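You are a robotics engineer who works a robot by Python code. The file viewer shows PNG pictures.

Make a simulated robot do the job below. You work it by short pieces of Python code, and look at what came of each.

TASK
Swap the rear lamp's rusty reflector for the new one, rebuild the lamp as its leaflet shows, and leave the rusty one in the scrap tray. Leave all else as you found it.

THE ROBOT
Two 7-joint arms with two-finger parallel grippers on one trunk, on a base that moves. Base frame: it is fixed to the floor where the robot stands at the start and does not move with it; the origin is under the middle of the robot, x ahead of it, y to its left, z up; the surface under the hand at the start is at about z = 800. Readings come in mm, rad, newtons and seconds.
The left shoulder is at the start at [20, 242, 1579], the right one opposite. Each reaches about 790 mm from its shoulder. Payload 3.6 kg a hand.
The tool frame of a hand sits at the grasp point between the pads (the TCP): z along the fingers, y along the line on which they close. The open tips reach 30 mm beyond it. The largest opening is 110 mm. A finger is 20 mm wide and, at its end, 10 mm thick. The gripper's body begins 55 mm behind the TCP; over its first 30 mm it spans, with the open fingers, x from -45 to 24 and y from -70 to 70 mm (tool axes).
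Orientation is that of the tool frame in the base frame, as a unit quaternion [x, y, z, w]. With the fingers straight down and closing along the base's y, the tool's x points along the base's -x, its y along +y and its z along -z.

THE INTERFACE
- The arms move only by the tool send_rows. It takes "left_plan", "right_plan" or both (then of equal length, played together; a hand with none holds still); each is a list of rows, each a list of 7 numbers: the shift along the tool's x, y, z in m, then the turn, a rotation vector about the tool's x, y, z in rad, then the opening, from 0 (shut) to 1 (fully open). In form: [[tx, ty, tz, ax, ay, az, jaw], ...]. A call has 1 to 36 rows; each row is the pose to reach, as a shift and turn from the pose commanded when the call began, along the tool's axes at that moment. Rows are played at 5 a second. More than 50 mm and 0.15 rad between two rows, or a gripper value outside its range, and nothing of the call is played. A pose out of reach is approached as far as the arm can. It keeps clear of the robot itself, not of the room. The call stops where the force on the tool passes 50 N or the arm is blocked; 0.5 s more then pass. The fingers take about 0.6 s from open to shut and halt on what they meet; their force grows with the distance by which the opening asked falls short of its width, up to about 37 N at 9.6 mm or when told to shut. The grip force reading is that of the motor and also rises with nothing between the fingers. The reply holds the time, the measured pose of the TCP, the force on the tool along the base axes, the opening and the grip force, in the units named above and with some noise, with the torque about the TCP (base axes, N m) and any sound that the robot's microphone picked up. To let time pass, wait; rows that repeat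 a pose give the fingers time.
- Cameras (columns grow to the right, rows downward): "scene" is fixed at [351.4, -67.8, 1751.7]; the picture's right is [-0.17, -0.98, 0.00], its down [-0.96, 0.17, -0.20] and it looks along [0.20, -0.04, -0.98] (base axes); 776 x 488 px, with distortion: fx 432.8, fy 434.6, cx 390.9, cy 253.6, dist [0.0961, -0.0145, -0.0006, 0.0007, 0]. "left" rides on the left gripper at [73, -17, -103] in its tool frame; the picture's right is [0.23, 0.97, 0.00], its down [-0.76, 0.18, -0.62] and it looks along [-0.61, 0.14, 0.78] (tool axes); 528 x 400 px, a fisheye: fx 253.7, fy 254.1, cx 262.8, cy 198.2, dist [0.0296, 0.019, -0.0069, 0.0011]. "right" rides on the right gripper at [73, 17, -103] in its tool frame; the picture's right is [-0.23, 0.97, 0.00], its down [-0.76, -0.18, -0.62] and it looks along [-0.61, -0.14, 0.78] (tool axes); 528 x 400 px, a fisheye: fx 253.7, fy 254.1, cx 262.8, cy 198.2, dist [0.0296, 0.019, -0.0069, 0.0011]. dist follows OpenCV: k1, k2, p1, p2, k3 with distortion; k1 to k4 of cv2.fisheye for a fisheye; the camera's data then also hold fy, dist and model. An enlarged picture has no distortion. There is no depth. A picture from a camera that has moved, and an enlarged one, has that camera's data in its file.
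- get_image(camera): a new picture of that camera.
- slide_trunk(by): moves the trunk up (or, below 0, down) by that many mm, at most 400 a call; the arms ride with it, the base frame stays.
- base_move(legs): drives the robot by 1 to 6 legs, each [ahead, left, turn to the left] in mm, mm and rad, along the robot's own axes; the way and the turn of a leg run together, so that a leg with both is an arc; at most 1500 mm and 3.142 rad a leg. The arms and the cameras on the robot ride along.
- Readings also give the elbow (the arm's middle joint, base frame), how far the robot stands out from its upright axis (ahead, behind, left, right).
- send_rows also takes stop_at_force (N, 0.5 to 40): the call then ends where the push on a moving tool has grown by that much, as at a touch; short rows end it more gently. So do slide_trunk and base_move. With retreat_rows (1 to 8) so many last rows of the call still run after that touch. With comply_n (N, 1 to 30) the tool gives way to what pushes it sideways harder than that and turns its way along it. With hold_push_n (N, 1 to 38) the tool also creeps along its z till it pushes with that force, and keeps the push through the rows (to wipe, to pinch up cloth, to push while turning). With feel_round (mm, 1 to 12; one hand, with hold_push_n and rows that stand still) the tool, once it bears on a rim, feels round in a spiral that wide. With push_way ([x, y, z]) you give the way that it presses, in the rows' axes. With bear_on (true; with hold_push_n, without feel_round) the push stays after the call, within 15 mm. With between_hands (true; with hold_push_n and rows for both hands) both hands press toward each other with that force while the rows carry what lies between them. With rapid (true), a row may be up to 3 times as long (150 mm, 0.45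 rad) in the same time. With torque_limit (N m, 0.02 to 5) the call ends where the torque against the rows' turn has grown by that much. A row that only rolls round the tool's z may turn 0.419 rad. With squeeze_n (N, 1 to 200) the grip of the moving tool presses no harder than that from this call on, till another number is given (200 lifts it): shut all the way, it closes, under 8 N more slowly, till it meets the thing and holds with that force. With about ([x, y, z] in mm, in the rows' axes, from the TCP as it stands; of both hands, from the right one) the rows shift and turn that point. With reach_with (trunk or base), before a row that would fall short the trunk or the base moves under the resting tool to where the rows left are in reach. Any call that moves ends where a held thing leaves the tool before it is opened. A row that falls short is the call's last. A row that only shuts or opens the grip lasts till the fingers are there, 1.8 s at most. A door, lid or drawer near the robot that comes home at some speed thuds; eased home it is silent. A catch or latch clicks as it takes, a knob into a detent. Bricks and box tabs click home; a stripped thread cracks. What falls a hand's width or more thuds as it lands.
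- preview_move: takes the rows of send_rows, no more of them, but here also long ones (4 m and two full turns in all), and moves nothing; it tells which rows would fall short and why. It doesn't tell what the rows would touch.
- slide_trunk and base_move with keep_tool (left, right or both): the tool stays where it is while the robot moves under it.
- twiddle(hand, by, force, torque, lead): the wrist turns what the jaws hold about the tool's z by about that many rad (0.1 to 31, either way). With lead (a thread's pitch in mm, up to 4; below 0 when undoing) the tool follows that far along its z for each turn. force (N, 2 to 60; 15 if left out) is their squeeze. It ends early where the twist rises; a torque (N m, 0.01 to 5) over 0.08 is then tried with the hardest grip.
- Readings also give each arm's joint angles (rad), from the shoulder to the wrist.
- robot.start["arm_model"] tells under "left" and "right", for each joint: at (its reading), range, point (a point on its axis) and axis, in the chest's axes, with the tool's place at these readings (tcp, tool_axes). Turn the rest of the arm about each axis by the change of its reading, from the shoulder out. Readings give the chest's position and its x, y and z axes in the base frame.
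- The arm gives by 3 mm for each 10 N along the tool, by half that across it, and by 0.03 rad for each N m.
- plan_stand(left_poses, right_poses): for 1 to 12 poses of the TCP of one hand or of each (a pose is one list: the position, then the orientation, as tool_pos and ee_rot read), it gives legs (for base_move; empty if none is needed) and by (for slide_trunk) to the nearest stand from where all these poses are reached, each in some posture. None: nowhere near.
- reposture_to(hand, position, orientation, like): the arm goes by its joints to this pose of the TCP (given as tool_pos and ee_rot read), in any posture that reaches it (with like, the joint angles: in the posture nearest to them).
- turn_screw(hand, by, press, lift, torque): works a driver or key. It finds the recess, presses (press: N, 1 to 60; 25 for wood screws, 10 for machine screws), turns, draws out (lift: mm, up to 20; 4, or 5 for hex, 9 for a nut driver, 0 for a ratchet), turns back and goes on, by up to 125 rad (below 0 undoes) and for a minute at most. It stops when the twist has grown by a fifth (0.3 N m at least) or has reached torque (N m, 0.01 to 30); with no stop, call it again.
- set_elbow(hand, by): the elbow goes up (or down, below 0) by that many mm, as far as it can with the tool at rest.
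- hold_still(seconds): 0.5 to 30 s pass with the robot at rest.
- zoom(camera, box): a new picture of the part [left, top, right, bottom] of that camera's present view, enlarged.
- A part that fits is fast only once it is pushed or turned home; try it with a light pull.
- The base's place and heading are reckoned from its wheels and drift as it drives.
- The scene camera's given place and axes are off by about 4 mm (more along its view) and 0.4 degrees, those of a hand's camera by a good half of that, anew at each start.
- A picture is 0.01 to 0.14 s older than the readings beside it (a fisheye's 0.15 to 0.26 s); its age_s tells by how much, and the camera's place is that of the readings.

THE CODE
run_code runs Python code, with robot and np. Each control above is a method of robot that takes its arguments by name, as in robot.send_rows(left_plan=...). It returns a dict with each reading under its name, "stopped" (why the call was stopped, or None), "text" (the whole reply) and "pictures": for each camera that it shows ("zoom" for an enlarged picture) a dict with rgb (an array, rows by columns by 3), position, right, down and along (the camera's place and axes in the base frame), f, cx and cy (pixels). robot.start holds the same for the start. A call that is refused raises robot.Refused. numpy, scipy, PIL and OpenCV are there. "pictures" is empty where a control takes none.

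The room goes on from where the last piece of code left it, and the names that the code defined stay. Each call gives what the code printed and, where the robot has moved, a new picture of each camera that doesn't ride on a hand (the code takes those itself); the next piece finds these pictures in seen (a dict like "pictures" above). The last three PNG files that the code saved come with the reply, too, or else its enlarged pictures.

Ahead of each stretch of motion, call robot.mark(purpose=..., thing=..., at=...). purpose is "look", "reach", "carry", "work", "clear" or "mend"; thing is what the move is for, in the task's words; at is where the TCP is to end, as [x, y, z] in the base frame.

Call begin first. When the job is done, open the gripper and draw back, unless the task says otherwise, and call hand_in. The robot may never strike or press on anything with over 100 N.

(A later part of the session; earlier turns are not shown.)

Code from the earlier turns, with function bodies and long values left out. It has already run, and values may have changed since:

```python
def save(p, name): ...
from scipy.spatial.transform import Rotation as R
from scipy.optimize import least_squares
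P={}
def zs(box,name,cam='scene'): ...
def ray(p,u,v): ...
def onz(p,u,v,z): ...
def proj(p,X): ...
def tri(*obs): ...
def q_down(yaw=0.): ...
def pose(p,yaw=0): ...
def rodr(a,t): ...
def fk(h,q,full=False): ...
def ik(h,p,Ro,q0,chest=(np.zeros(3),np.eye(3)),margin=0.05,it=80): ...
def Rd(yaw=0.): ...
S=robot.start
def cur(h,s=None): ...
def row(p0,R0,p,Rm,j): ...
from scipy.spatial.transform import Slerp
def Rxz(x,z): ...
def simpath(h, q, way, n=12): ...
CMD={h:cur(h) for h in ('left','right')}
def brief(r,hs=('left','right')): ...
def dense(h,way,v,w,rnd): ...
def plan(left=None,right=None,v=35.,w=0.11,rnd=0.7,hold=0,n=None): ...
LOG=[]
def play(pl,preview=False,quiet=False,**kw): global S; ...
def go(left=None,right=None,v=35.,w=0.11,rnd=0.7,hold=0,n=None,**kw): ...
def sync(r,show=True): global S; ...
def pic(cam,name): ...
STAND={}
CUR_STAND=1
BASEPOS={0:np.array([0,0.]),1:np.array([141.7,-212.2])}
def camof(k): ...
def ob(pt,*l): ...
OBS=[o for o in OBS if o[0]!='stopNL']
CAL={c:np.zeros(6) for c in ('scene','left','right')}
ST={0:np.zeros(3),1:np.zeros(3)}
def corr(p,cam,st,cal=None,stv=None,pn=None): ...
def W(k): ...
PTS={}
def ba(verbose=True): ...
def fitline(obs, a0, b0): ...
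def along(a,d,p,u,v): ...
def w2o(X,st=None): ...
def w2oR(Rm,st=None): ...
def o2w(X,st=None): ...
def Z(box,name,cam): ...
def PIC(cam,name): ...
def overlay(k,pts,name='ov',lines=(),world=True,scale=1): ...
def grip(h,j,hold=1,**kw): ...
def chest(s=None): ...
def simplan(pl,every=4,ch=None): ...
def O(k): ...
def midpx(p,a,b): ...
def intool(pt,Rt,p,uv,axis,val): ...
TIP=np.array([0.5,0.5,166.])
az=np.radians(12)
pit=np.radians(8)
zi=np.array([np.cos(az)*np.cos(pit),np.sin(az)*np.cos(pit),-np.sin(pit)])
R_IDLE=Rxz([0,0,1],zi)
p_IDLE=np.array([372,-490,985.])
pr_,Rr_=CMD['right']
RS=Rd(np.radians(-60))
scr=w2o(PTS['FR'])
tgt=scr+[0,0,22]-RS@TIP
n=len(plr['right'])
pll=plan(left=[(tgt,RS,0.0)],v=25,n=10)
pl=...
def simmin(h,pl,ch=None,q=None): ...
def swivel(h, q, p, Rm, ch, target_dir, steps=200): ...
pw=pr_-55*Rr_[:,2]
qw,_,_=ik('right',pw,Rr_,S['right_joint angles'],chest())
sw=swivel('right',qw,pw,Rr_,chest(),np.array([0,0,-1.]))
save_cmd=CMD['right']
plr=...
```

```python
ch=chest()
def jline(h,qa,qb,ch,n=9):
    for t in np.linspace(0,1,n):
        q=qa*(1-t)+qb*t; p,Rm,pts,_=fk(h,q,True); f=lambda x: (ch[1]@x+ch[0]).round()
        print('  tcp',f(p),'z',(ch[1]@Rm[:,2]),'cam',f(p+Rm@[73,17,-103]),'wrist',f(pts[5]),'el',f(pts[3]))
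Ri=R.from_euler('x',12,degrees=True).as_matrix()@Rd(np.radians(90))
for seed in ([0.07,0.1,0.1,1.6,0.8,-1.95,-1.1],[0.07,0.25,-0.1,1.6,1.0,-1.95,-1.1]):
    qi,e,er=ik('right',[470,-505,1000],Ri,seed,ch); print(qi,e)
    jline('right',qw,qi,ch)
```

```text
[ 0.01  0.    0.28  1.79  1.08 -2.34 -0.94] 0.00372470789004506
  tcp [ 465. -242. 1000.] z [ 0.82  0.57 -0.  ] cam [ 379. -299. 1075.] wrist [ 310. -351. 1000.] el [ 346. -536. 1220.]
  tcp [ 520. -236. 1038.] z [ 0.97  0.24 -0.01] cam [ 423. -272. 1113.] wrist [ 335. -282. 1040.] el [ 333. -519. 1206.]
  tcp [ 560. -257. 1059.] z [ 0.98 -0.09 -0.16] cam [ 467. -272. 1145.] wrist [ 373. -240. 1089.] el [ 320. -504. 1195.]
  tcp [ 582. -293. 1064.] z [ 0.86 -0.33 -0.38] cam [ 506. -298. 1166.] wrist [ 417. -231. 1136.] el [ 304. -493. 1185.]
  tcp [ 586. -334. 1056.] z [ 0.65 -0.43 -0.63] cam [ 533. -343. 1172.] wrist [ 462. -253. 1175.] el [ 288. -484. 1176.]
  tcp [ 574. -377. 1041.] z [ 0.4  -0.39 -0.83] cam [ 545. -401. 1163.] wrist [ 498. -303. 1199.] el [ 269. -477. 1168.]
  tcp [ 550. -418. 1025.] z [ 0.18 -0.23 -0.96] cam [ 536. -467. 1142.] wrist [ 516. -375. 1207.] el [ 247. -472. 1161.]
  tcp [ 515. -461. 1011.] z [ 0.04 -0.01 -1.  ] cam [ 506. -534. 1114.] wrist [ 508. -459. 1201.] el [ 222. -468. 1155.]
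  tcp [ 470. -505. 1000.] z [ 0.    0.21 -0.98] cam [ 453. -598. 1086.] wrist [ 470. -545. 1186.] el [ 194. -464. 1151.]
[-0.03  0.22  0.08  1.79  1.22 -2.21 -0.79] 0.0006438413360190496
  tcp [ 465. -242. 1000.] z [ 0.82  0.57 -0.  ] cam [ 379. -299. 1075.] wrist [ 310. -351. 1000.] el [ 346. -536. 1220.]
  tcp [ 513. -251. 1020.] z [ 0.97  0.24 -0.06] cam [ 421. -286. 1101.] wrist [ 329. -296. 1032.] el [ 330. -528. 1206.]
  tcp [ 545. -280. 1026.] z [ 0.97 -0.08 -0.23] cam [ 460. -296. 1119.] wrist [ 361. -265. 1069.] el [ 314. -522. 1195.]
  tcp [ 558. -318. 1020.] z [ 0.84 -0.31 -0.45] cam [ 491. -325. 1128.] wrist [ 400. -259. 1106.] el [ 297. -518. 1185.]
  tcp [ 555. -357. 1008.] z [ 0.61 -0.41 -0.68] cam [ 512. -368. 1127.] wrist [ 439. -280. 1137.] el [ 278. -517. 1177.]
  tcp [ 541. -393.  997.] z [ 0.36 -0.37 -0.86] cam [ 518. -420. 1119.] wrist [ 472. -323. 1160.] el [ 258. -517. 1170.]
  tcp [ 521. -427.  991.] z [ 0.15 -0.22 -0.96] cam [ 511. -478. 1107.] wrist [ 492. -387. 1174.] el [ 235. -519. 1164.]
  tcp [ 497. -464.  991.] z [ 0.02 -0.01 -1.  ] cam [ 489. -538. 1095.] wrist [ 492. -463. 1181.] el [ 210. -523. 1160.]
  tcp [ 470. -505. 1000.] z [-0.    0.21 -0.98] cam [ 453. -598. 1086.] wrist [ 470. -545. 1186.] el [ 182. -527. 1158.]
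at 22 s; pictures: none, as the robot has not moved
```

```python
def Rfw(az,pit):
    az=np.radians(az); pit=np.radians(pit)
    return Rxz([0,0,1],[np.cos(az)*np.cos(pit),np.sin(az)*np.cos(pit),np.sin(pit)])
for pid,azi,pt in [((375,-480,905),0,6),((370,-470,905),0,8),((375,-480,900),-5,8)]:
    Ri=Rfw(azi,pt)
    plr=plan(right=[(pr_-42*Rr_[:,2]+[0,0,-5],Rr_,0.5),((435,-310,945),Rfw(18,8)),(pid,Ri)],v=32)
    print(pid,len(plr['right']),*simmin('right',plr['right']))
simplan(plr,2)
for p,Rm,j in plr['right'][::2]:
    c=np.array([p+Rm@[x,y,z] for x in (-45,24) for y in (-70,70) for z in (-55,-110)]); i=c[:,2].argmin(); print(c[i].round(),end=' ')
```

```text
(375, -480, 905) 15 -552.0 [ 187. -552. 1165.] [ 0.1   0.4  -1.72  0.76 -0.77 -2.08  0.35] 0.0
(370, -470, 905) 15 -538.0 [ 182. -536. 1160.] [ 0.08  0.35 -1.69  0.69 -0.78 -2.12  0.4 ] 0.0
(375, -480, 900) 16 -530.0 [ 180. -522. 1157.] [ 0.07  0.31 -1.63  0.61 -0.74 -2.12  0.42] 0.0
right 0 [ 505. -214.  999.] [ 0.75  0.24 -2.21  1.28 -0.79 -1.5  -0.54] el [ 360. -507. 1223.] 0.0
right 2 [ 474. -240.  990.] [ 0.68  0.3  -2.2   1.31 -0.82 -1.6  -0.49] el [ 340. -525. 1212.] 0.0
right 4 [ 456. -271.  971.] [ 0.53  0.3  -2.11  1.18 -0.86 -1.73 -0.3 ] el [ 304. -526. 1191.] 0.0
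right 6 [ 440. -301.  951.] [ 0.39  0.29 -2.01  1.03 -0.87 -1.85 -0.08] el [ 268. -519. 1174.] 0.0
right 8 [ 424. -342.  937.] [ 0.29  0.3  -1.91  0.93 -0.85 -1.94  0.06] el [ 241. -522. 1166.] 0.0
right 10 [ 407. -389.  924.] [ 0.21  0.33 -1.82  0.86 -0.82 -2.02  0.16] el [ 218. -529. 1163.] 0.0
right 12 [ 390. -437.  911.] [ 0.13  0.33 -1.72  0.76 -0.78 -2.08  0.29] el [ 196. -530. 1160.] 0.0
right 14 [ 377. -475.  901.] [ 0.07  0.31 -1.64  0.63 -0.74 -2.11  0.4 ] el [ 182. -523. 1157.] 0.0
right 15 [ 375. -480.  900.] [ 0.07  0.31 -1.63  0.61 -0.74 -2.12  0.42] el [ 180. -522. 1157.] 0.0
[ 383. -231.  938.] [ 352. -252.  928.] [ 333. -263.  908.] [ 320. -273.  890.] [ 307. -298.  877.] [ 296. -333.  864.] [ 287. -368.  852.] [ 280. -397.  841.]
at 22 s; pictures: none, as the robot has not moved
```

```python
p_IDLE=np.array([372,-478,903.]); R_IDLE=Rfw(-2,7)
plr=plan(right=[(pr_-42*Rr_[:,2]+[0,0,-5],Rr_,0.5),((435,-310,945),Rfw(18,8)),(p_IDLE,R_IDLE)],v=32)
n=len(plr['right'])
pll=plan(left=[(tgt,RS,0.0)],v=25,n=10)
pl={'right':[(pr_,Rr_,0.5)]*2+plr['right']+[plr['right'][-1]]*4,'left':[(CMD['left'][0],CMD['left'][1],0.0)]*(n-4)+pll['left']}
play(pl,preview=True)
robot.mark(purpose='carry',thing='screwdriver',at=tgt.tolist())
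play(pl)
PIC('left','pl8'); PIC('right','pr8');
```

```text
22 rows every row is in reach
t 28.1 stopped: None
  right [ 370.6 -475.5  901.7] dp [-1.4  2.5 -1.3] dr(mrad) [ 0. -7.  2.] F [0.5, 1.1, -0.5] T [0.02, 0.03, -0.01] w 54.5 gf 0.0
     q [ 0.08  0.34 -1.7   0.67 -0.73 -2.12  0.41] elbow [183.2, -531.6, 1158.3]
  left [ 493.1 -342.5 1040.4] dp [-1.13 -0.78 -2.55] dr(mrad) [-4.  0.  3.] F [0.7, 0.2, 0.9] T [-0.01, 0.0, 0.02] w 28.8 gf 36.9
     q [ 0.86 -0.23 -1.42  1.08  1.38 -1.81  0.81] elbow [395.6, -74.4, 1270.3]
  base [141.5, -211.9, -0.002] out [413.0, 301.0, 306.0, 383.0] chest [146.6, -213.9, 1462.9] [0.9999, -0.005, -0.0102]
  >> left joints allow a turn about the tool's z of: [3.84, -2.094]
  >> right joints allow a turn about the tool's z of: [2.618, -3.665]
at 28 s; pictures: scene, pl8.png, pr8.png
```

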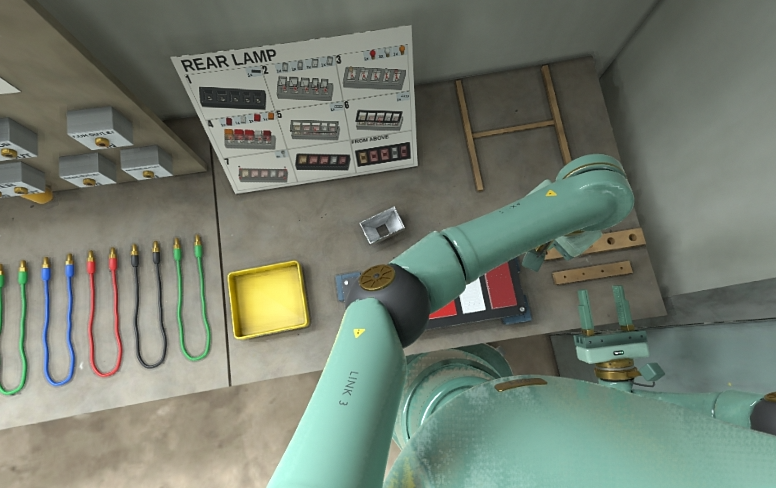

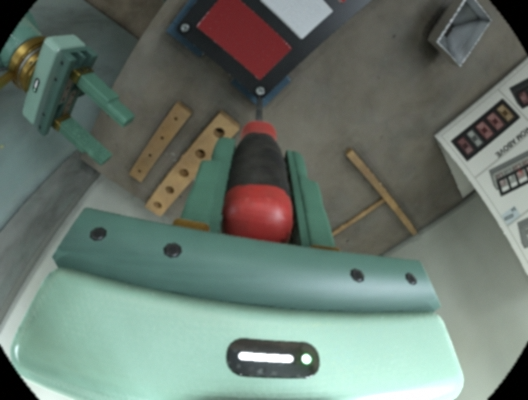

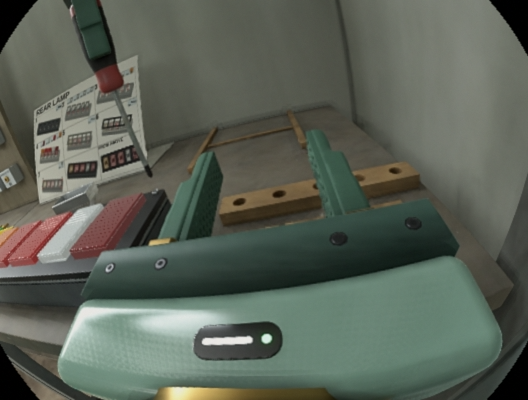

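```python
Z([230,70,290,130],'l11','left'); Z([125,155,185,215],'r16','right'); Z([85,60,185,200],'r17','right');
```

```text
at 28 s; pictures: l11.png, r16.png, r17.png
```

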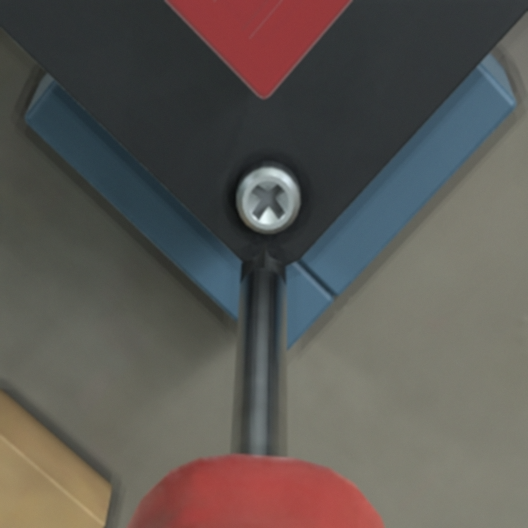

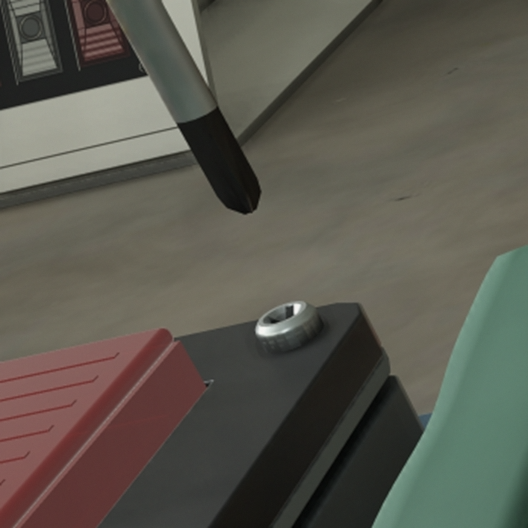

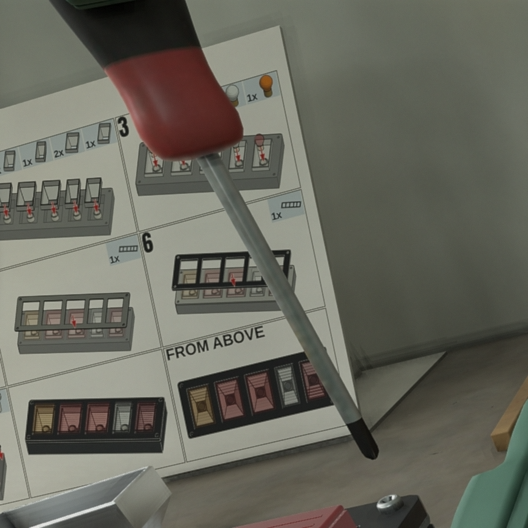

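```python
MOUNT={}
for h,k in (('left','pl8'),('right','pr8')):
    pt,Rt=cur(h); p=P[k]; M=R.from_matrix(np.array([p['right'],p['down'],p['along']]).T).as_matrix()
    MOUNT[h]=(Rt.T@(p['position']-pt),Rt.T@M); print(h,MOUNT[h][0],R.from_matrix(MOUNT[h][1]).as_rotvec().round(4).tolist())
for h,k in (('left','pl0'),('right','pr0')):
    pt,Rt=cur(h,robot.start); p=P[k]; M=R.from_matrix(np.array([p['right'],p['down'],p['along']]).T).as_matrix()
    print(h,Rt.T@(p['position']-pt),R.from_matrix(Rt.T@M).as_rotvec().round(4).tolist())
Z([195,120,325,200],'lf1','left'); Z([180,110,350,210],'rf1','right');
```

```text
left [  74.31  -15.96 -103.34] [-0.5682, -0.4496, 1.2861]
right [  73.84   17.52 -103.66] [-0.4784, -0.6033, 1.7237]
left [  73.6   -16.71 -103.47] [-0.5678, -0.4484, 1.2898]
right [  73.4   16.1 -103.4] [-0.4782, -0.6019, 1.7239]
at 28 s; pictures: lf1.png, rf1.png
```

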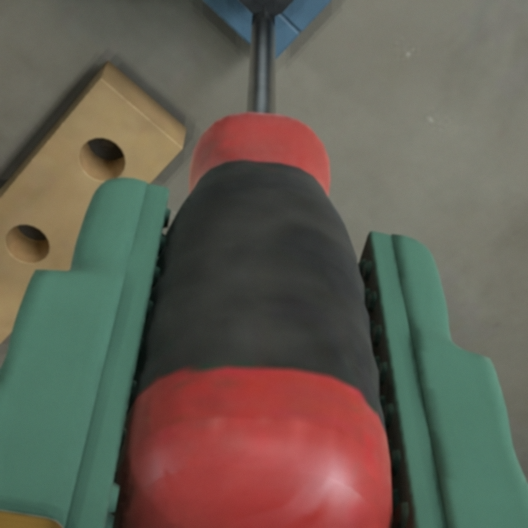

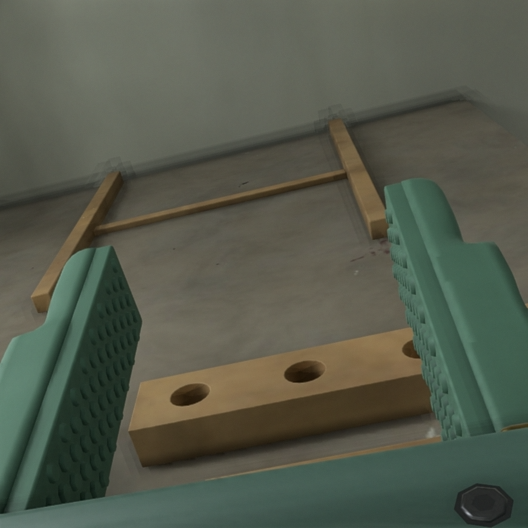

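```python
for i in range(3):
    r=robot.get_image(camera='left'); print([k for k in r.keys()], r.get('left_tool_pos'), r['pictures']['left']['position'], r['pictures']['left']['along'].tolist(), r['text'][:100])
print(S['left_ee_rot'])
```

```text
['stopped', 'text', 'taken', 'pictures'] None [ 442.  -285.8 1143.5] [0.4282, -0.4565, -0.78] taken
['stopped', 'text', 'taken', 'pictures'] None [ 442.  -285.8 1143.5] [0.4282, -0.4565, -0.78] taken
['stopped', 'text', 'taken', 'pictures'] None [ 442.  -285.8 1143.5] [0.4282, -0.4565, -0.78] taken
[0.499, 0.867, -0.002, 0.001]
at 28 s; pictures: none, as the robot has not moved
```

```python
def nominal(h):
    a=np.radians(13.09)*(1 if h=='left' else -1); pch=np.radians(38.48)
    rt=np.array([np.sin(a),np.cos(a),0]); rad=np.array([np.cos(a),-np.sin(a),0])
    al=-np.sin(pch)*rad+np.array([0,0,np.cos(pch)]); return 75.3*rad+[0,0,-103.4],np.c_[rt,np.cross(al,rt),al]
MOUNT={h:nominal(h) for h in ('left','right')}
def toolpose(p,h):
    M=R.from_matrix(np.array([p['right'],p['down'],p['along']]).T).as_matrix(); Rt=M@MOUNT[h][1].T
    return p['position']-Rt@MOUNT[h][0],Rt
def T(h): return toolpose(robot.get_image(camera=h)['pictures'][h],h)
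def TK(k):   # picture k with its calibrated camera in the tool's frame
    h=camof(k); p=dict(P[k]); m,M=MOUNT[h]; p.update(position=m,right=M[:,0],down=M[:,1],along=M[:,2]); return corr(p,h,None)
for h in ('left','right'): print(T(h)[0],cur(h)[0],CMD[h][0],R.from_matrix(T(h)[1]@cur(h)[1].T).as_rotvec()*1000)
# fingertip corner observations: (picture,u,v,side,opening)
FOBS=[('lf1',167,188,-1,28.8),('lf1',371,232,1,28.8),('rf1',111,247,-1,54.5),('rf1',385,187,1,54.5),('l9',123,240,-1,60.6),('l9',407,299,1,60.6),('l10',196,319,-1,49.7),('l10',337,349,1,49.7),('r10',181,382,-1,55.5),('r10',352,346,1,55.5)]
FS=np.array([10.,0.,30.])
def ba(verbose=True,only=None):
    global FS
    pts=sorted({o[0] for o in OBS}); pics=sorted({o[1] for o in OBS}); sts=sorted({STAND[k] for k in pics if camof(k)!='scene'}-{0})
    for s in sts: ST.setdefault(s,np.zeros(3))
    poses=sorted({tuple(P[k]['position']) for k in pics if camof(k)!='scene'})
    for n in pts:
        if n not in PTS: PTS[n]=tri(*[(W(k),u,v) for m,k,u,v in OBS if m==n])[0]
    def cdir(k,u,v):
        p=P[k]; o,d=ray(p,u,v); M=np.array([p['right'],p['down'],p['along']]).T; c=np.linalg.solve(M,d); return c/np.linalg.norm(c)
    xy=np.array([cdir(k,u,v) for m,k,u,v in OBS]); fxy=[cdir(*o[:3]) for o in FOBS]
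    wt=np.array([min(P[k]['f'],1500 if camof(k)!='scene' else 3000) for m,k,u,v in OBS])
    cams=['scene','left','right']
    x0=np.concatenate([CAL[c] for c in cams]+[FS]+[ST[s] for s in sts]+[PTS[n] for n in pts]+[np.zeros(6*len(poses))])
    def un(x):
        cal={c:x[6*i:6*i+6] for i,c in enumerate(cams)}; fs=x[18:21]; a=21
        st={s:x[a+3*i:a+3*i+3] for i,s in enumerate(sts)}; st[0]=np.zeros(3); a+=3*len(sts)
        pt={n:x[a+3*i:a+3*i+3] for i,n in enumerate(pts)}; a+=3*len(pts)
        pn={n:x[a+6*i:a+6*i+6] for i,n in enumerate(poses)}
        return cal,fs,st,pt,pn
    M0={k:R.from_matrix(np.array([P[k]['right'],P[k]['down'],P[k]['along']]).T).as_matrix() for k in pics}
    CM={k:camof(k) for k in pics}
    def rv(v):
        t=np.linalg.norm(v); return np.eye(3) if t<1e-12 else rodr(v/t,t)
    def res(x):
        cal,fs,st,pt,pn=un(x); C={}; RC={c:rv(cal[c][3:]/1000) for c in cams}
        RP={n:rv(v[3:]/1000) for n,v in pn.items()}; RZ={s:rodr([0,0,1],v[2]/1000) for s,v in st.items()}
        for k in pics:
            cm=CM[k]; pos=P[k]['position']+M0[k]@cal[cm][:3]; M=M0[k]@RC[cm]
            if cm!='scene':
                n=tuple(P[k]['position']); pos=pos+pn[n][:3]; M=RP[n]@M; s=STAND[k]; b=np.r_[BASEPOS[s],0]
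                pos=RZ[s]@(pos-b)+b+np.r_[st[s][:2],0]; M=RZ[s]@M
            C[k]=(pos,M.T)
        d=np.array([C[k][1]@(pt[m]-C[k][0]) for m,k,u,v in OBS]); d/=np.linalg.norm(d,axis=1)[:,None]
        r=list(((d-xy)*wt[:,None]).ravel())
        for (k,u,v,sd,w),c in zip(FOBS,fxy):
            h=camof(k); m,M=MOUNT[h]; X=np.array([fs[0],sd*(w/2+fs[1]),fs[2]])
            d=(M@RC[h]).T@(X-m-M@cal[h][:3]); d/=np.linalg.norm(d); r+=list((d-c)*P[k]['f']/2.0)
        r+=list((fs-[10,0,30])/[1,1.5,1])
        for c in cams:
            s=(4,7) if c=='scene' else (2,4)
            r+=list(cal[c][:3]/s[0])+list(cal[c][3:]/s[1])
        for s in sts: r+=list(st[s]/np.array([10,10,15]))
        for n in poses: r+=list(pn[n][:3]/0.15)+list(pn[n][3:]/0.4)
        return np.array(r)
    s=least_squares(res,x0,loss='soft_l1',f_scale=1.5,max_nfev=15)
    cal,FS,st,pt,pn=un(s.x); CAL.update(cal); ST.update(st); PTS.update(pt)
    rr=res(s.x); r=rr[:3*len(OBS)].reshape(-1,3); e=np.linalg.norm(r,axis=1)
    print('rms',np.sqrt((e**2).mean()).round(2),'worst',[(OBS[i][:2],float(e[i].round(1))) for i in np.argsort(-e)[:6]])
    print('fing',FS,np.linalg.norm(rr[3*len(OBS):3*len(OBS)+3*len(FOBS)].reshape(-1,3),axis=1))
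    print(CAL); print(ST)
    if verbose:
        for n in pts: print(n,PTS[n])
ob('FR',('l11',269,200),('r16',284.5,317)); ob('tipL1',('l11',266,249),('r16',251,213))
ba()
pt,Rt=T('left'); print('tip in tool',Rt.T@(w2o(PTS['tipL1'])-pt))
```

```text
[ 493.83 -341.08 1040.45] [ 493.1 -342.5 1040.4] [ 494.23 -341.72 1042.95] [-0.83 -1.41  2.2 ]
[ 370.16 -475.82  902.  ] [ 370.6 -475.5  901.7] [ 372. -478.  903.] [1.06 1.52 0.68]
rms 0.69 worst [(('FR', 'l11'), 2.6), (('tip', 'l2'), 2.0), (('nr2', 'l8'), 1.5), (('FR', 'r9'), 1.5), (('FR', 'r16'), 1.3), (('nr2', 'r7'), 1.3)]
fing [ 9.35  1.21 29.57] [0.38 0.26 0.37 0.53 0.28 0.32 0.29 0.5  0.55 0.08]
{'scene': array([  1.18,  -1.56,   5.19,   2.45,  -2.89, -10.94]), 'left': array([ 3.33,  0.22, -0.91,  0.15, -3.41,  2.41]), 'right': array([ 0.46,  2.84, -3.07,  1.76,  0.04, -2.38])}
{0: array([0., 0., 0.]), 1: array([-0.92, -4.16,  2.36])}
FL [494.47   1.65 855.87]
FR [ 493.15 -343.69  857.45]
NL [384.68   2.25 855.95]
NR [ 383.58 -343.67  857.16]
bh0 [ 498.65 -435.38  816.54]
bh1 [ 498.52 -481.62  816.74]
bh2 [ 498.46 -527.53  817.54]
bh3 [ 498.25 -573.75  817.29]
bh4 [ 498.24 -620.23  817.02]
nr0 [619.98 -43.98 846.12]
nr1 [ 642.24 -123.29  850.4 ]
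nr2 [ 592.82 -138.52  849.39]
nr3 [569.71 -59.16 846.57]
sh0 [ 438.36 -462.12  810.52]
sh1 [ 438.26 -502.2   810.71]
sh2 [ 438.21 -542.45  810.67]
sh3 [ 437.89 -582.31  811.08]
spotA [ 570.55 -168.09  800.53]
spotB [ 542.24 -106.25  800.44]
tip [ 611.09 -222.75  806.52]
tipL1 [ 493.99 -345.7   874.01]
tip in tool [ -0.65   0.3  166.45]
at 28 s; pictures: none, as the robot has not moved
```

```python
TIP=Rt.T@(w2o(PTS['tipL1'])-pt)
def cmdfor(h,p,Rm):
    pt,Rt=T(h); pc,Rc=CMD[h]
    return pc+(np.array(p)-pt), Rm@Rt.T@Rc
def aim(scr,Rm,hgt=6):
    return cmdfor('left',np.array(scr)+[0,0,hgt]-Rm@TIP,Rm)
robot.mark(purpose='reach',thing='far right screw',at=(w2o(PTS['FR'])+[0,0,172]).tolist())
p,Rm=aim(w2o(PTS['FR']),RS)
go(left=[(p,Rm)],v=8,hold=1)
pt,Rt=T('left'); print(pt+Rt@TIP-w2o(PTS['FR']))
Z([230,70,290,130],'l12','left'); Z([125,155,185,215],'r18','right');
```

```text
t 29.8 stopped: None
  left [ 493.7 -342.1 1034.5] dp [ 0.11 -1.52  2.11] dr(mrad) [-0. -4.  2.] F [-0.1, 0.2, 0.4] T [0.01, 0.03, -0.02] w 28.8 gf 36.5
     q [ 0.85 -0.24 -1.42  1.05  1.36 -1.79  0.79] elbow [394.2, -77.5, 1268.3]
  base [141.5, -211.9, -0.002] out [413.0, 301.0, 306.0, 383.0] chest [146.8, -214.2, 1462.9] [0.9999, -0.005, -0.0103]
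  >> left joints allow a turn about the tool's z of: [3.665, -2.269]
[ 0.25 -1.44  9.49]
at 30 s; pictures: scene, l12.png, r18.png
```

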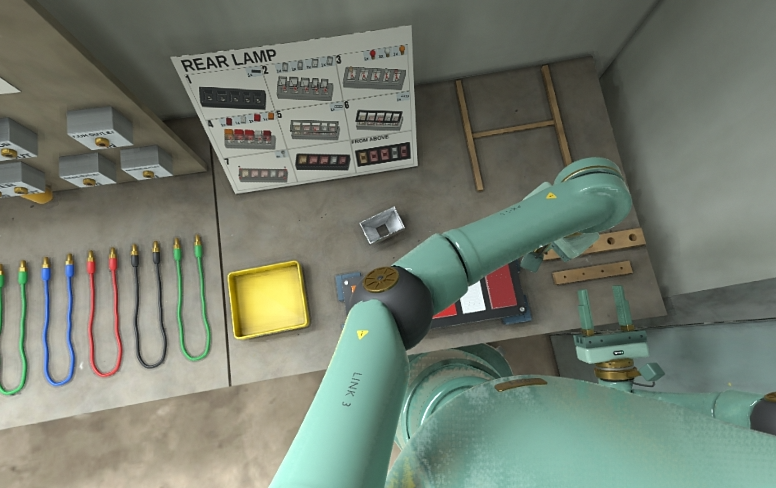

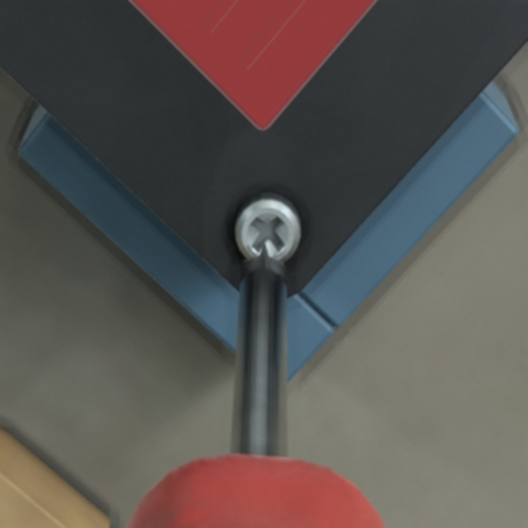

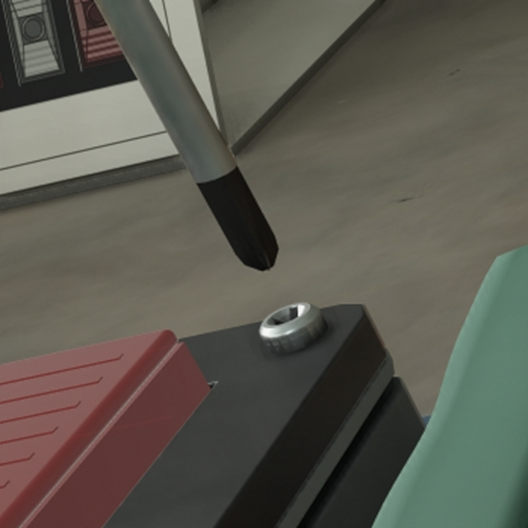

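```python
a=tri((O('l12'),268,231),(O('r18'),288,318.5)); b=tri((O('l12'),266,249),(O('r18'),268,270)); print(a,b,b[0]-a[0])
print(T('left')[0],T('right')[0], CMD['left'][0])
```

```text
(array([ 493.6 , -341.3 ,  857.54]), [0.6, 0.6]) (array([ 493.68, -341.77,  865.56]), [0.36, 0.36]) [ 0.08 -0.46  8.02]
[ 493.09 -342.04 1033.39] [ 370.27 -475.91  901.91] [ 493.59 -340.58 1032.39]
at 30 s; pictures: none, as the robot has not moved
```

```python
robot.mark(purpose='work',thing='far right screw',at=T('left')[0].tolist())
r=robot.turn_screw(hand='left',by=-25,press=10,lift=4); sync(r)
pt,Rt=T('left'); print(pt,Rt[:,2],pt+Rt@TIP-w2o(PTS['FR']))
Z([230,70,290,130],'l13','left'); Z([125,155,185,215],'r19','right');
```

```text
t 79.8 stopped: the arm was blocked; the commanded pose is now the measured one
  left [ 496.7 -340.8 1023. ] dp [0. 0. 0.] dr(mrad) [0. 0. 0.] F [-0.8, -0.2, 0.5] T [-0.05, 0.09, -0.02] w 28.8 gf 36.7
     q [ 0.7  -0.3  -1.17  0.98  1.14 -1.88  1.29] elbow [358.7, -90.9, 1245.7]
  right [ 370.7 -475.7  901.6] dp [0. 0. 0.] dr(mrad) [0. 0. 0.] F [-0.1, 0.1, 0.4] T [0.02, -0.03, 0.01] w 54.5 gf 0.0
     q [ 0.08  0.34 -1.7   0.67 -0.74 -2.12  0.41] elbow [183.2, -531.6, 1158.3]
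  base [141.6, -211.9, -0.002] out [413.0, 301.0, 308.0, 383.0] chest [146.7, -214.3, 1462.9] [0.9999, -0.005, -0.0103]
  >> the left upper arm leant on something, up to 33 N
  >> stops so far: 1
  >> stopped: the arm was blocked; the commanded pose is now the measured one
  >> turned: -2.897
[ 495.86 -339.64 1022.51] [-0.02  0.   -1.  ] [ 0.21  1.34 -1.38]
at 80 s; pictures: scene, l13.png, r19.png
```

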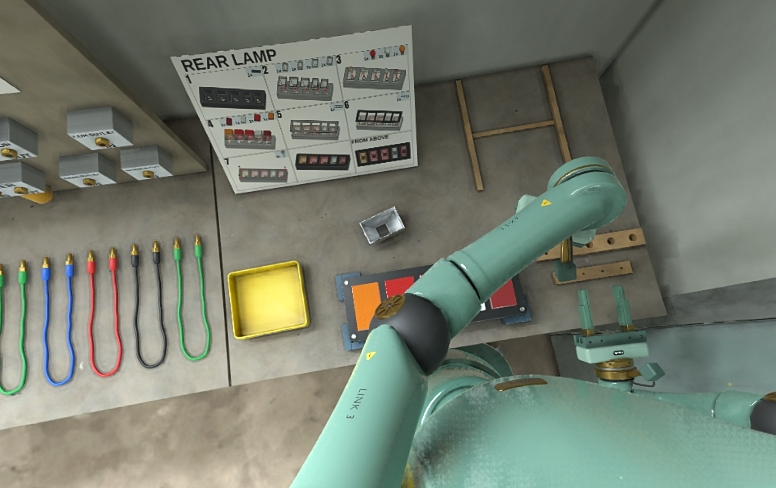

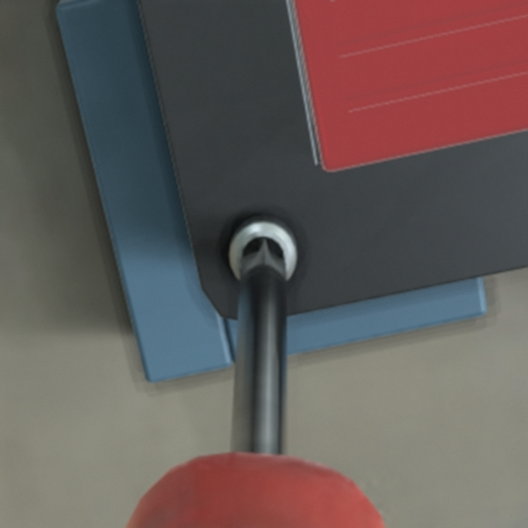

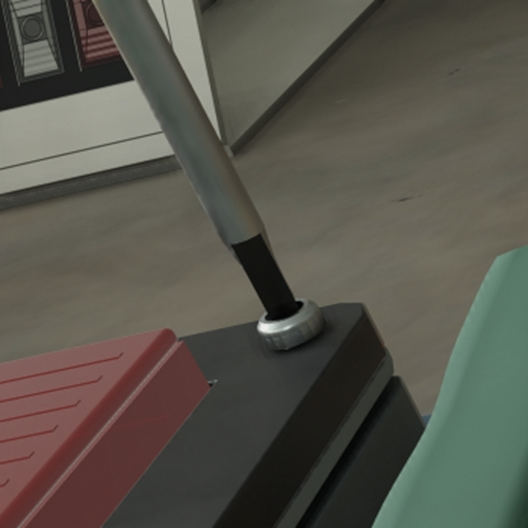

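```python
CMD['left']=T('left')
robot.mark(purpose='mend',thing='far right screw',at=(CMD['left'][0]+[0,0,12]).tolist())
go(left=[(CMD['left'][0]+[0,0,14],None)],v=8,quiet=True)
r=robot.base_move(legs=[[0,0,-0.46]],keep_tool='left'); sync(r)
PIC('left','pl9'); PIC('right','pr9');
```

```text
t 85.3 stopped: None
  left [ 498.2 -338.  1036.3] dp [0. 0. 0.] dr(mrad) [0. 0. 0.] F [0.4, 0.1, -0.8] T [-0.02, -0.02, -0.02] w 28.8 gf 37.4
     q [ 0.55  0.17 -0.96  1.56  1.3  -2.16  1.75] elbow [437.3, -55.6, 1205.8]
  right [ 234.1 -548.8  903.1] dp [0. 0. 0.] dr(mrad) [0. 0. 0.] F [0.4, 0.3, 0.4] T [0.0, 0.03, -0.02] w 54.5 gf 0.1
     q [ 0.08  0.34 -1.7   0.67 -0.74 -2.12  0.41] elbow [38.6, -516.7, 1160.6]
  base [143.0, -211.3, -0.451] out [431.0, 287.0, 343.0, 383.0] chest [145.9, -215.2, 1463.1] [0.8987, -0.4385, -0.0103]
  >> stops so far: 1
at 85 s; pictures: scene, pl9.png, pr9.png
```

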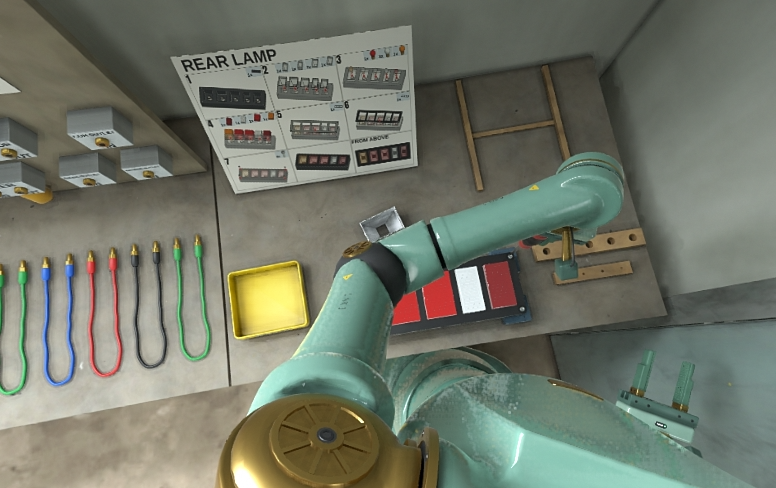

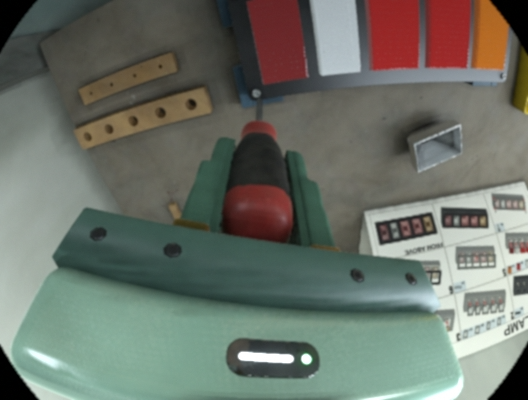

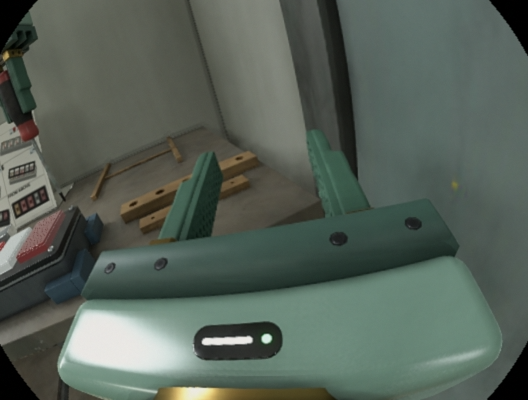

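```python
def newstand():
    global CUR_STAND
    prev=CUR_STAND; CUR_STAND=max(BASEPOS)+1
    b=np.array(S['robot x, y, heading'][:2]); BASEPOS[CUR_STAND]=b
    ST[CUR_STAND]=np.r_[o2w(np.r_[b,0],prev)[:2]-b,ST[prev][2]]
    print('stand',CUR_STAND,ST[CUR_STAND])
newstand(); STAND['pl9']=STAND['pr9']=CUR_STAND
Z([230,70,290,130],'l14','left'); Z([45,175,105,235],'r20','right'); Z([70,45,220,155],'l15','left');
```

```text
stand 2 [-0.93 -4.15  2.36]
at 85 s; pictures: l14.png, r20.png, l15.png
```

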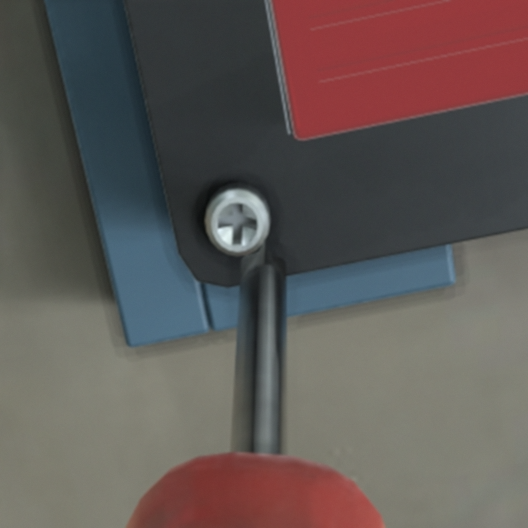

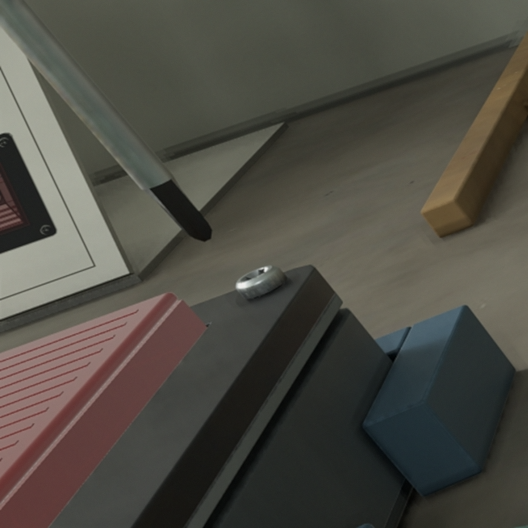

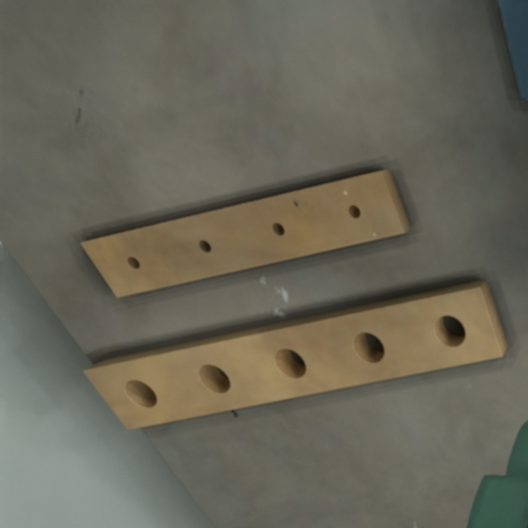

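```python
a=tri((O('l14'),237.5,220),(O('r20'),259,276)); b=tri((O('l14'),266,247),(O('r20'),207,239)); print(a,b,b[0]-a[0])
pt,Rt=T('left'); print('tip in tool',Rt.T@(b[0]-pt), 'z axis',Rt[:,2]*100, 'yaw',np.degrees(np.arctan2(-Rt[1,0],-Rt[0,0])))
q=np.array(S['left_joint angles'])
for yw in list(range(0,-181,-20)):
    q,e,er=ik('left',pt,Rd(np.radians(yw-10)),q,chest())
    if yw%60==0: print(yw-10,q)
```

```text
(array([ 495.33, -340.39,  855.67]), [0.37, 0.37]) (array([ 496.52, -336.44,  867.81]), [0.4, 0.4]) [ 1.19  3.95 12.13]
tip in tool [ -0.96  -0.23 168.05] z axis [ -1.38   0.25 -99.99] yaw -23.75678610540766
-10 [ 0.52  0.16 -0.93  1.57  1.27 -2.18  1.98]
-70 [ 0.61  0.22 -1.07  1.57  1.33 -2.08  0.97]
-130 [ 0.69  0.25 -1.17  1.57  1.38 -2.   -0.05]
-190 [ 0.75  0.28 -1.25  1.57  1.41 -1.94 -1.08]
at 85 s; pictures: none, as the robot has not moved
```

```python
TIP=np.array([-0.8,0.0,166.5])
def scr_rel(h_scr,h_tip):  # screw place from the offset seen between tip and screw
    pt,Rt=T('left'); return pt+Rt@TIP-(h_tip-h_scr)
scr=scr_rel(a[0],b[0]); print(scr)
RS=Rd(np.radians(-60))
go(left=[(scr+[0,0,6.5]-RS@TIP,RS)],v=8,hold=2)
def check(scr,name):
    pt,Rt=T('left'); print('by pose',pt+Rt@TIP-scr,'axis',Rt[:,2]*100)
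    Z([230,70,290,130],name,'left')
check(scr,'l16'); Z([45,175,105,235],'r21','right');
```

```text
[ 495.3  -340.12  857.22]
t 87.5 stopped: None
  left [ 495.5 -338.7 1029.3] dp [ 0.6   0.73 -0.92] dr(mrad) [-1.  3. -0.] F [-0.7, 1.5, -0.1] T [0.03, 0.0, -0.04] w 28.8 gf 37.5
     q [ 0.59  0.2  -1.05  1.55  1.31 -2.08  1.13] elbow [453.9, -51.6, 1212.5]
  base [143.0, -211.2, -0.451] out [427.0, 287.0, 351.0, 383.0] chest [146.1, -215.2, 1463.1] [0.8988, -0.4382, -0.0105]
  >> left joints allow a turn about the tool's z of: [4.189, -2.094]
  >> stops so far: 1
by pose [-1.32  0.38  5.89] axis [  -0.29   -0.11 -100.  ]
at 88 s; pictures: scene, l16.png, r21.png
```

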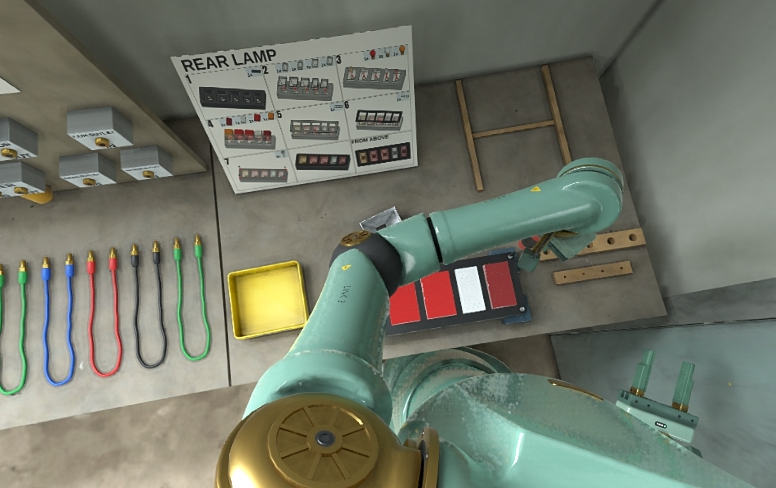

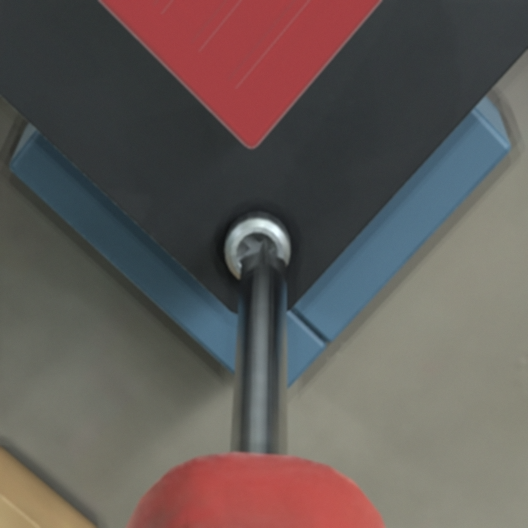

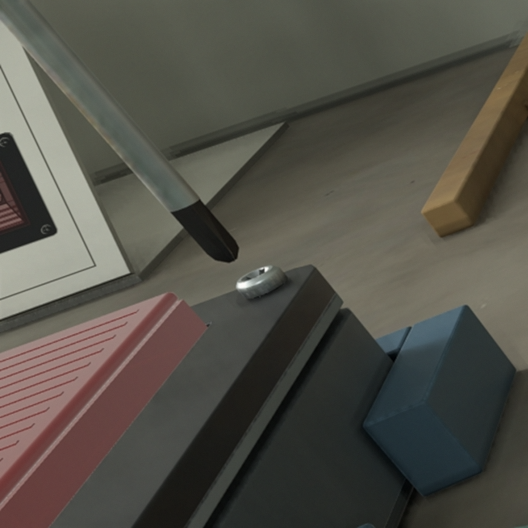

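```python
a=tri((O('l16'),258,247),(O('r21'),260,276)); b=tri((O('l16'),266,247),(O('r21'),233,261)); print(b[0]-a[0])
if np.linalg.norm((b[0]-a[0])[:2])<1.9:
    robot.mark(purpose='work',thing='far right screw',at=T('left')[0].tolist())
    r=robot.turn_screw(hand='left',by=-25,press=10,lift=4); sync(r)
    pt,Rt=T('left'); print(pt,Rt[:,2]*100,pt+Rt@TIP-scr)
    Z([230,70,290,130],'l17','left'); Z([45,175,105,235],'r22','right');
```

```text
[-0.27  2.08  5.68]
at 88 s; pictures: none, as the robot has not moved
```

```python
go(left=[(CMD['left'][0]+[0.6,-1.8,0],None)],v=8,quiet=True)
pt,Rt=T('left'); print('by pose',pt+Rt@TIP-scr)
Z([230,70,290,130],'l16b','left')
robot.mark(purpose='work',thing='far right screw',at=T('left')[0].tolist())
r=robot.turn_screw(hand='left',by=-25,press=10,lift=4); sync(r)
pt,Rt=T('left'); print(pt,Rt[:,2]*100,pt+Rt@TIP-scr)
Z([230,70,290,130],'l17','left'); Z([45,175,105,235],'r22','right');
```

```text
by pose [-0.25 -0.55  7.03]
t 137.7 stopped: None
  left [ 493.2 -340.9 1030. ] dp [0. 0. 0.] dr(mrad) [0. 0. 0.] F [0.2, -0.3, -1.1] T [0.01, 0.0, 0.0] w 28.8 gf 37.0
     q [ 0.46  0.1  -0.84  1.54  1.2  -2.22  2.5 ] elbow [411.1, -65.9, 1190.6]
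  right [ 234.2 -548.8  903.1] dp [0. 0. 0.] dr(mrad) [0. 0. 0.] F [-0.1, -0.7, -0.2] T [0.02, 0.0, -0.01] w 54.5 gf 0.1
     q [ 0.08  0.34 -1.7   0.67 -0.74 -2.12  0.41] elbow [39.2, -521.1, 1161.4]
  base [143.0, -211.2, -0.451] out [431.0, 287.0, 320.0, 384.0] chest [145.9, -215.1, 1462.8] [0.8988, -0.4382, -0.0103]
  >> stops so far: 1
  >> turned: -13.701
[ 493.75 -340.64 1030.42] [ -1.2    0.08 -99.99] [-2.81 -0.07  6.7 ]
at 138 s; pictures: scene, l16b.png, l17.png, r22.png
```

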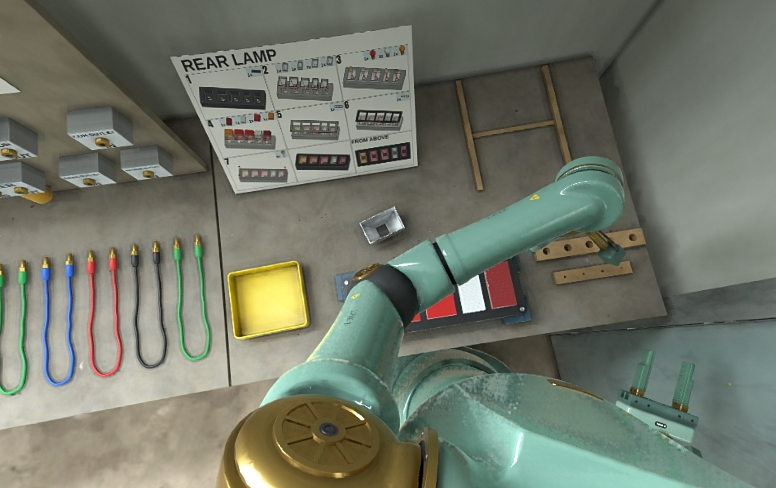

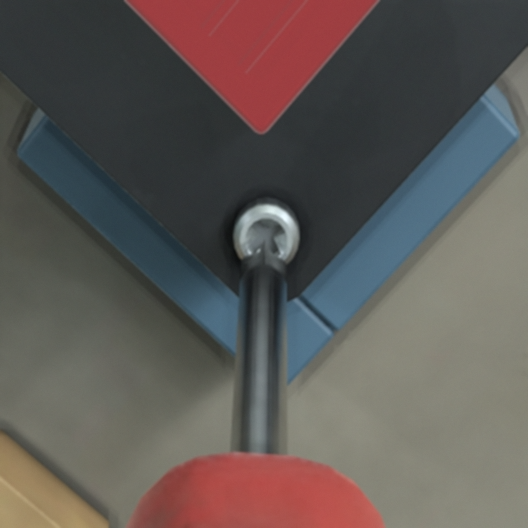

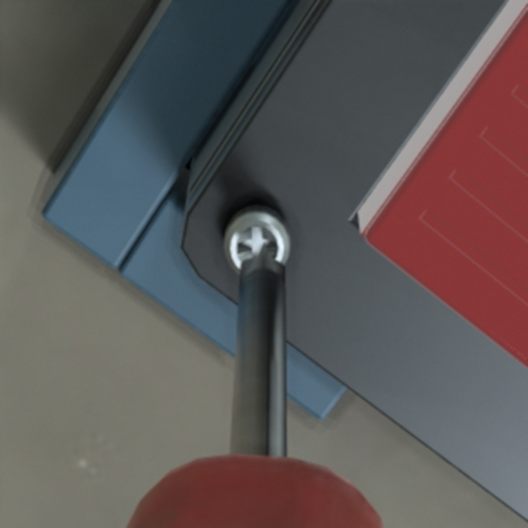

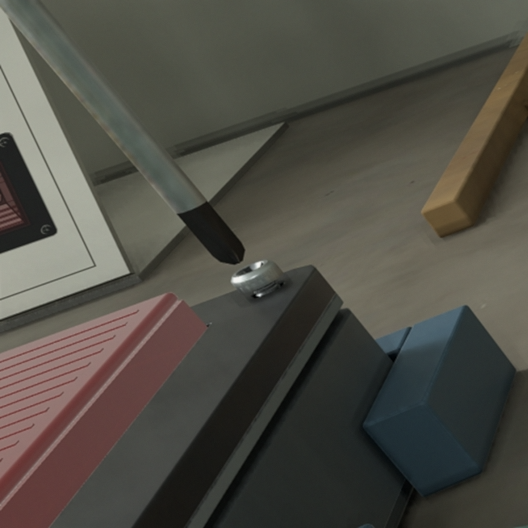

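```python
a=tri((O('l17'),257,245),(O('r22'),254.5,270)); b=tri((O('l17'),265,249),(O('r22'),239.5,264)); print(a,b,b[0]-a[0])
pt,Rt=T('left'); print('tip in tool',Rt.T@(b[0]-pt),'yaw',np.degrees(np.arctan2(-Rt[1,0],-Rt[0,0])))
print(onz(O('l17'),257,245,859),onz(O('l16b'),266.5,235.5,857.5),onz(O('l16'),258,247,857.5),onz(O('l14'),237.5,220,857.5))
print(intool(np.zeros(3),np.eye(3),TK('l17'),(265,249),2,166.5))
print(LOG[-1][-400:])
```

```text
(array([ 493.97, -341.05,  857.89]), [0.38, 0.38]) (array([ 493.04, -340.1 ,  860.73]), [0.17, 0.17]) [-0.93  0.95  2.83]
tip in tool [ -1.37  -0.15 169.69] yaw 23.210073812391943
[ 493.57 -340.87  859.  ] [ 494.94 -340.47  857.5 ] [ 493.82 -341.21  857.5 ] [ 494.7  -339.93  857.5 ]
[ -0.49  -0.14 166.5 ]
_joint angles: [0.079, 0.344, -1.695, 0.67, -0.737, -2.121, 0.407]
right_elbow: [39.2, -521.1, 1161.4]
trunk travel left (down, up): [-577.0, 186.0]
robot x, y, heading: [143.0, -211.2, -0.451]
stands out: [431.0, 287.0, 320.0, 384.0]
chest position: [145.9, -215.1, 1462.8]
chest axes: [[0.8988, -0.4382, -0.0103], [0.4382, 0.8989, 0.0001], [0.0093, -0.0046, 0.9999]]
stops so far: 1
turned: -13.701
at 138 s; pictures: none, as the robot has not moved
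```

```python
TIP=np.array([-0.5,-0.1,166.5])
CMD['left']=T('left')
def unscrew(by,thing,tag,rbox=None,**kw):
    robot.mark(purpose='work',thing=thing,at=T('left')[0].tolist())
    r=robot.turn_screw(hand='left',by=by,press=10,lift=4,**kw); sync(r,False); brief(r,('left',))
    CMD['left']=T('left'); pt,Rt=CMD['left']; print('tip',pt+Rt@TIP,'axis',Rt[:,2]*100)
    Z([230,70,290,130],'l'+tag,'left')
    if rbox: Z(rbox,'r'+tag,'right')
go(left=[(CMD['left'][0]+[0.9,-0.9,2.5],None)],v=8,quiet=True)
unscrew(-40,'far right screw','23',[45,175,105,235])
```

```text
t 189.0 stopped: None
  left [ 494.2 -340.1 1030.8] dp [0. 0. 0.] dr(mrad) [0. 0. 0.] F [-0.1, 0.3, -0.7] T [-0.01, 0.01, 0.0] w 28.8 gf 37.2
     q [ 0.52  0.15 -0.94  1.54  1.26 -2.15  2.27] elbow [428.8, -59.8, 1200.1]
  base [143.0, -211.2, -0.451] out [428.0, 287.0, 336.0, 383.0] chest [145.9, -215.2, 1462.9] [0.8988, -0.4382, -0.0103]
  >> stops so far: 1
  >> turned: -2.81
tip [ 492.88 -340.38  863.11] axis [ -1.06   0.16 -99.99]
at 189 s; pictures: scene, l23.png, r23.png
```

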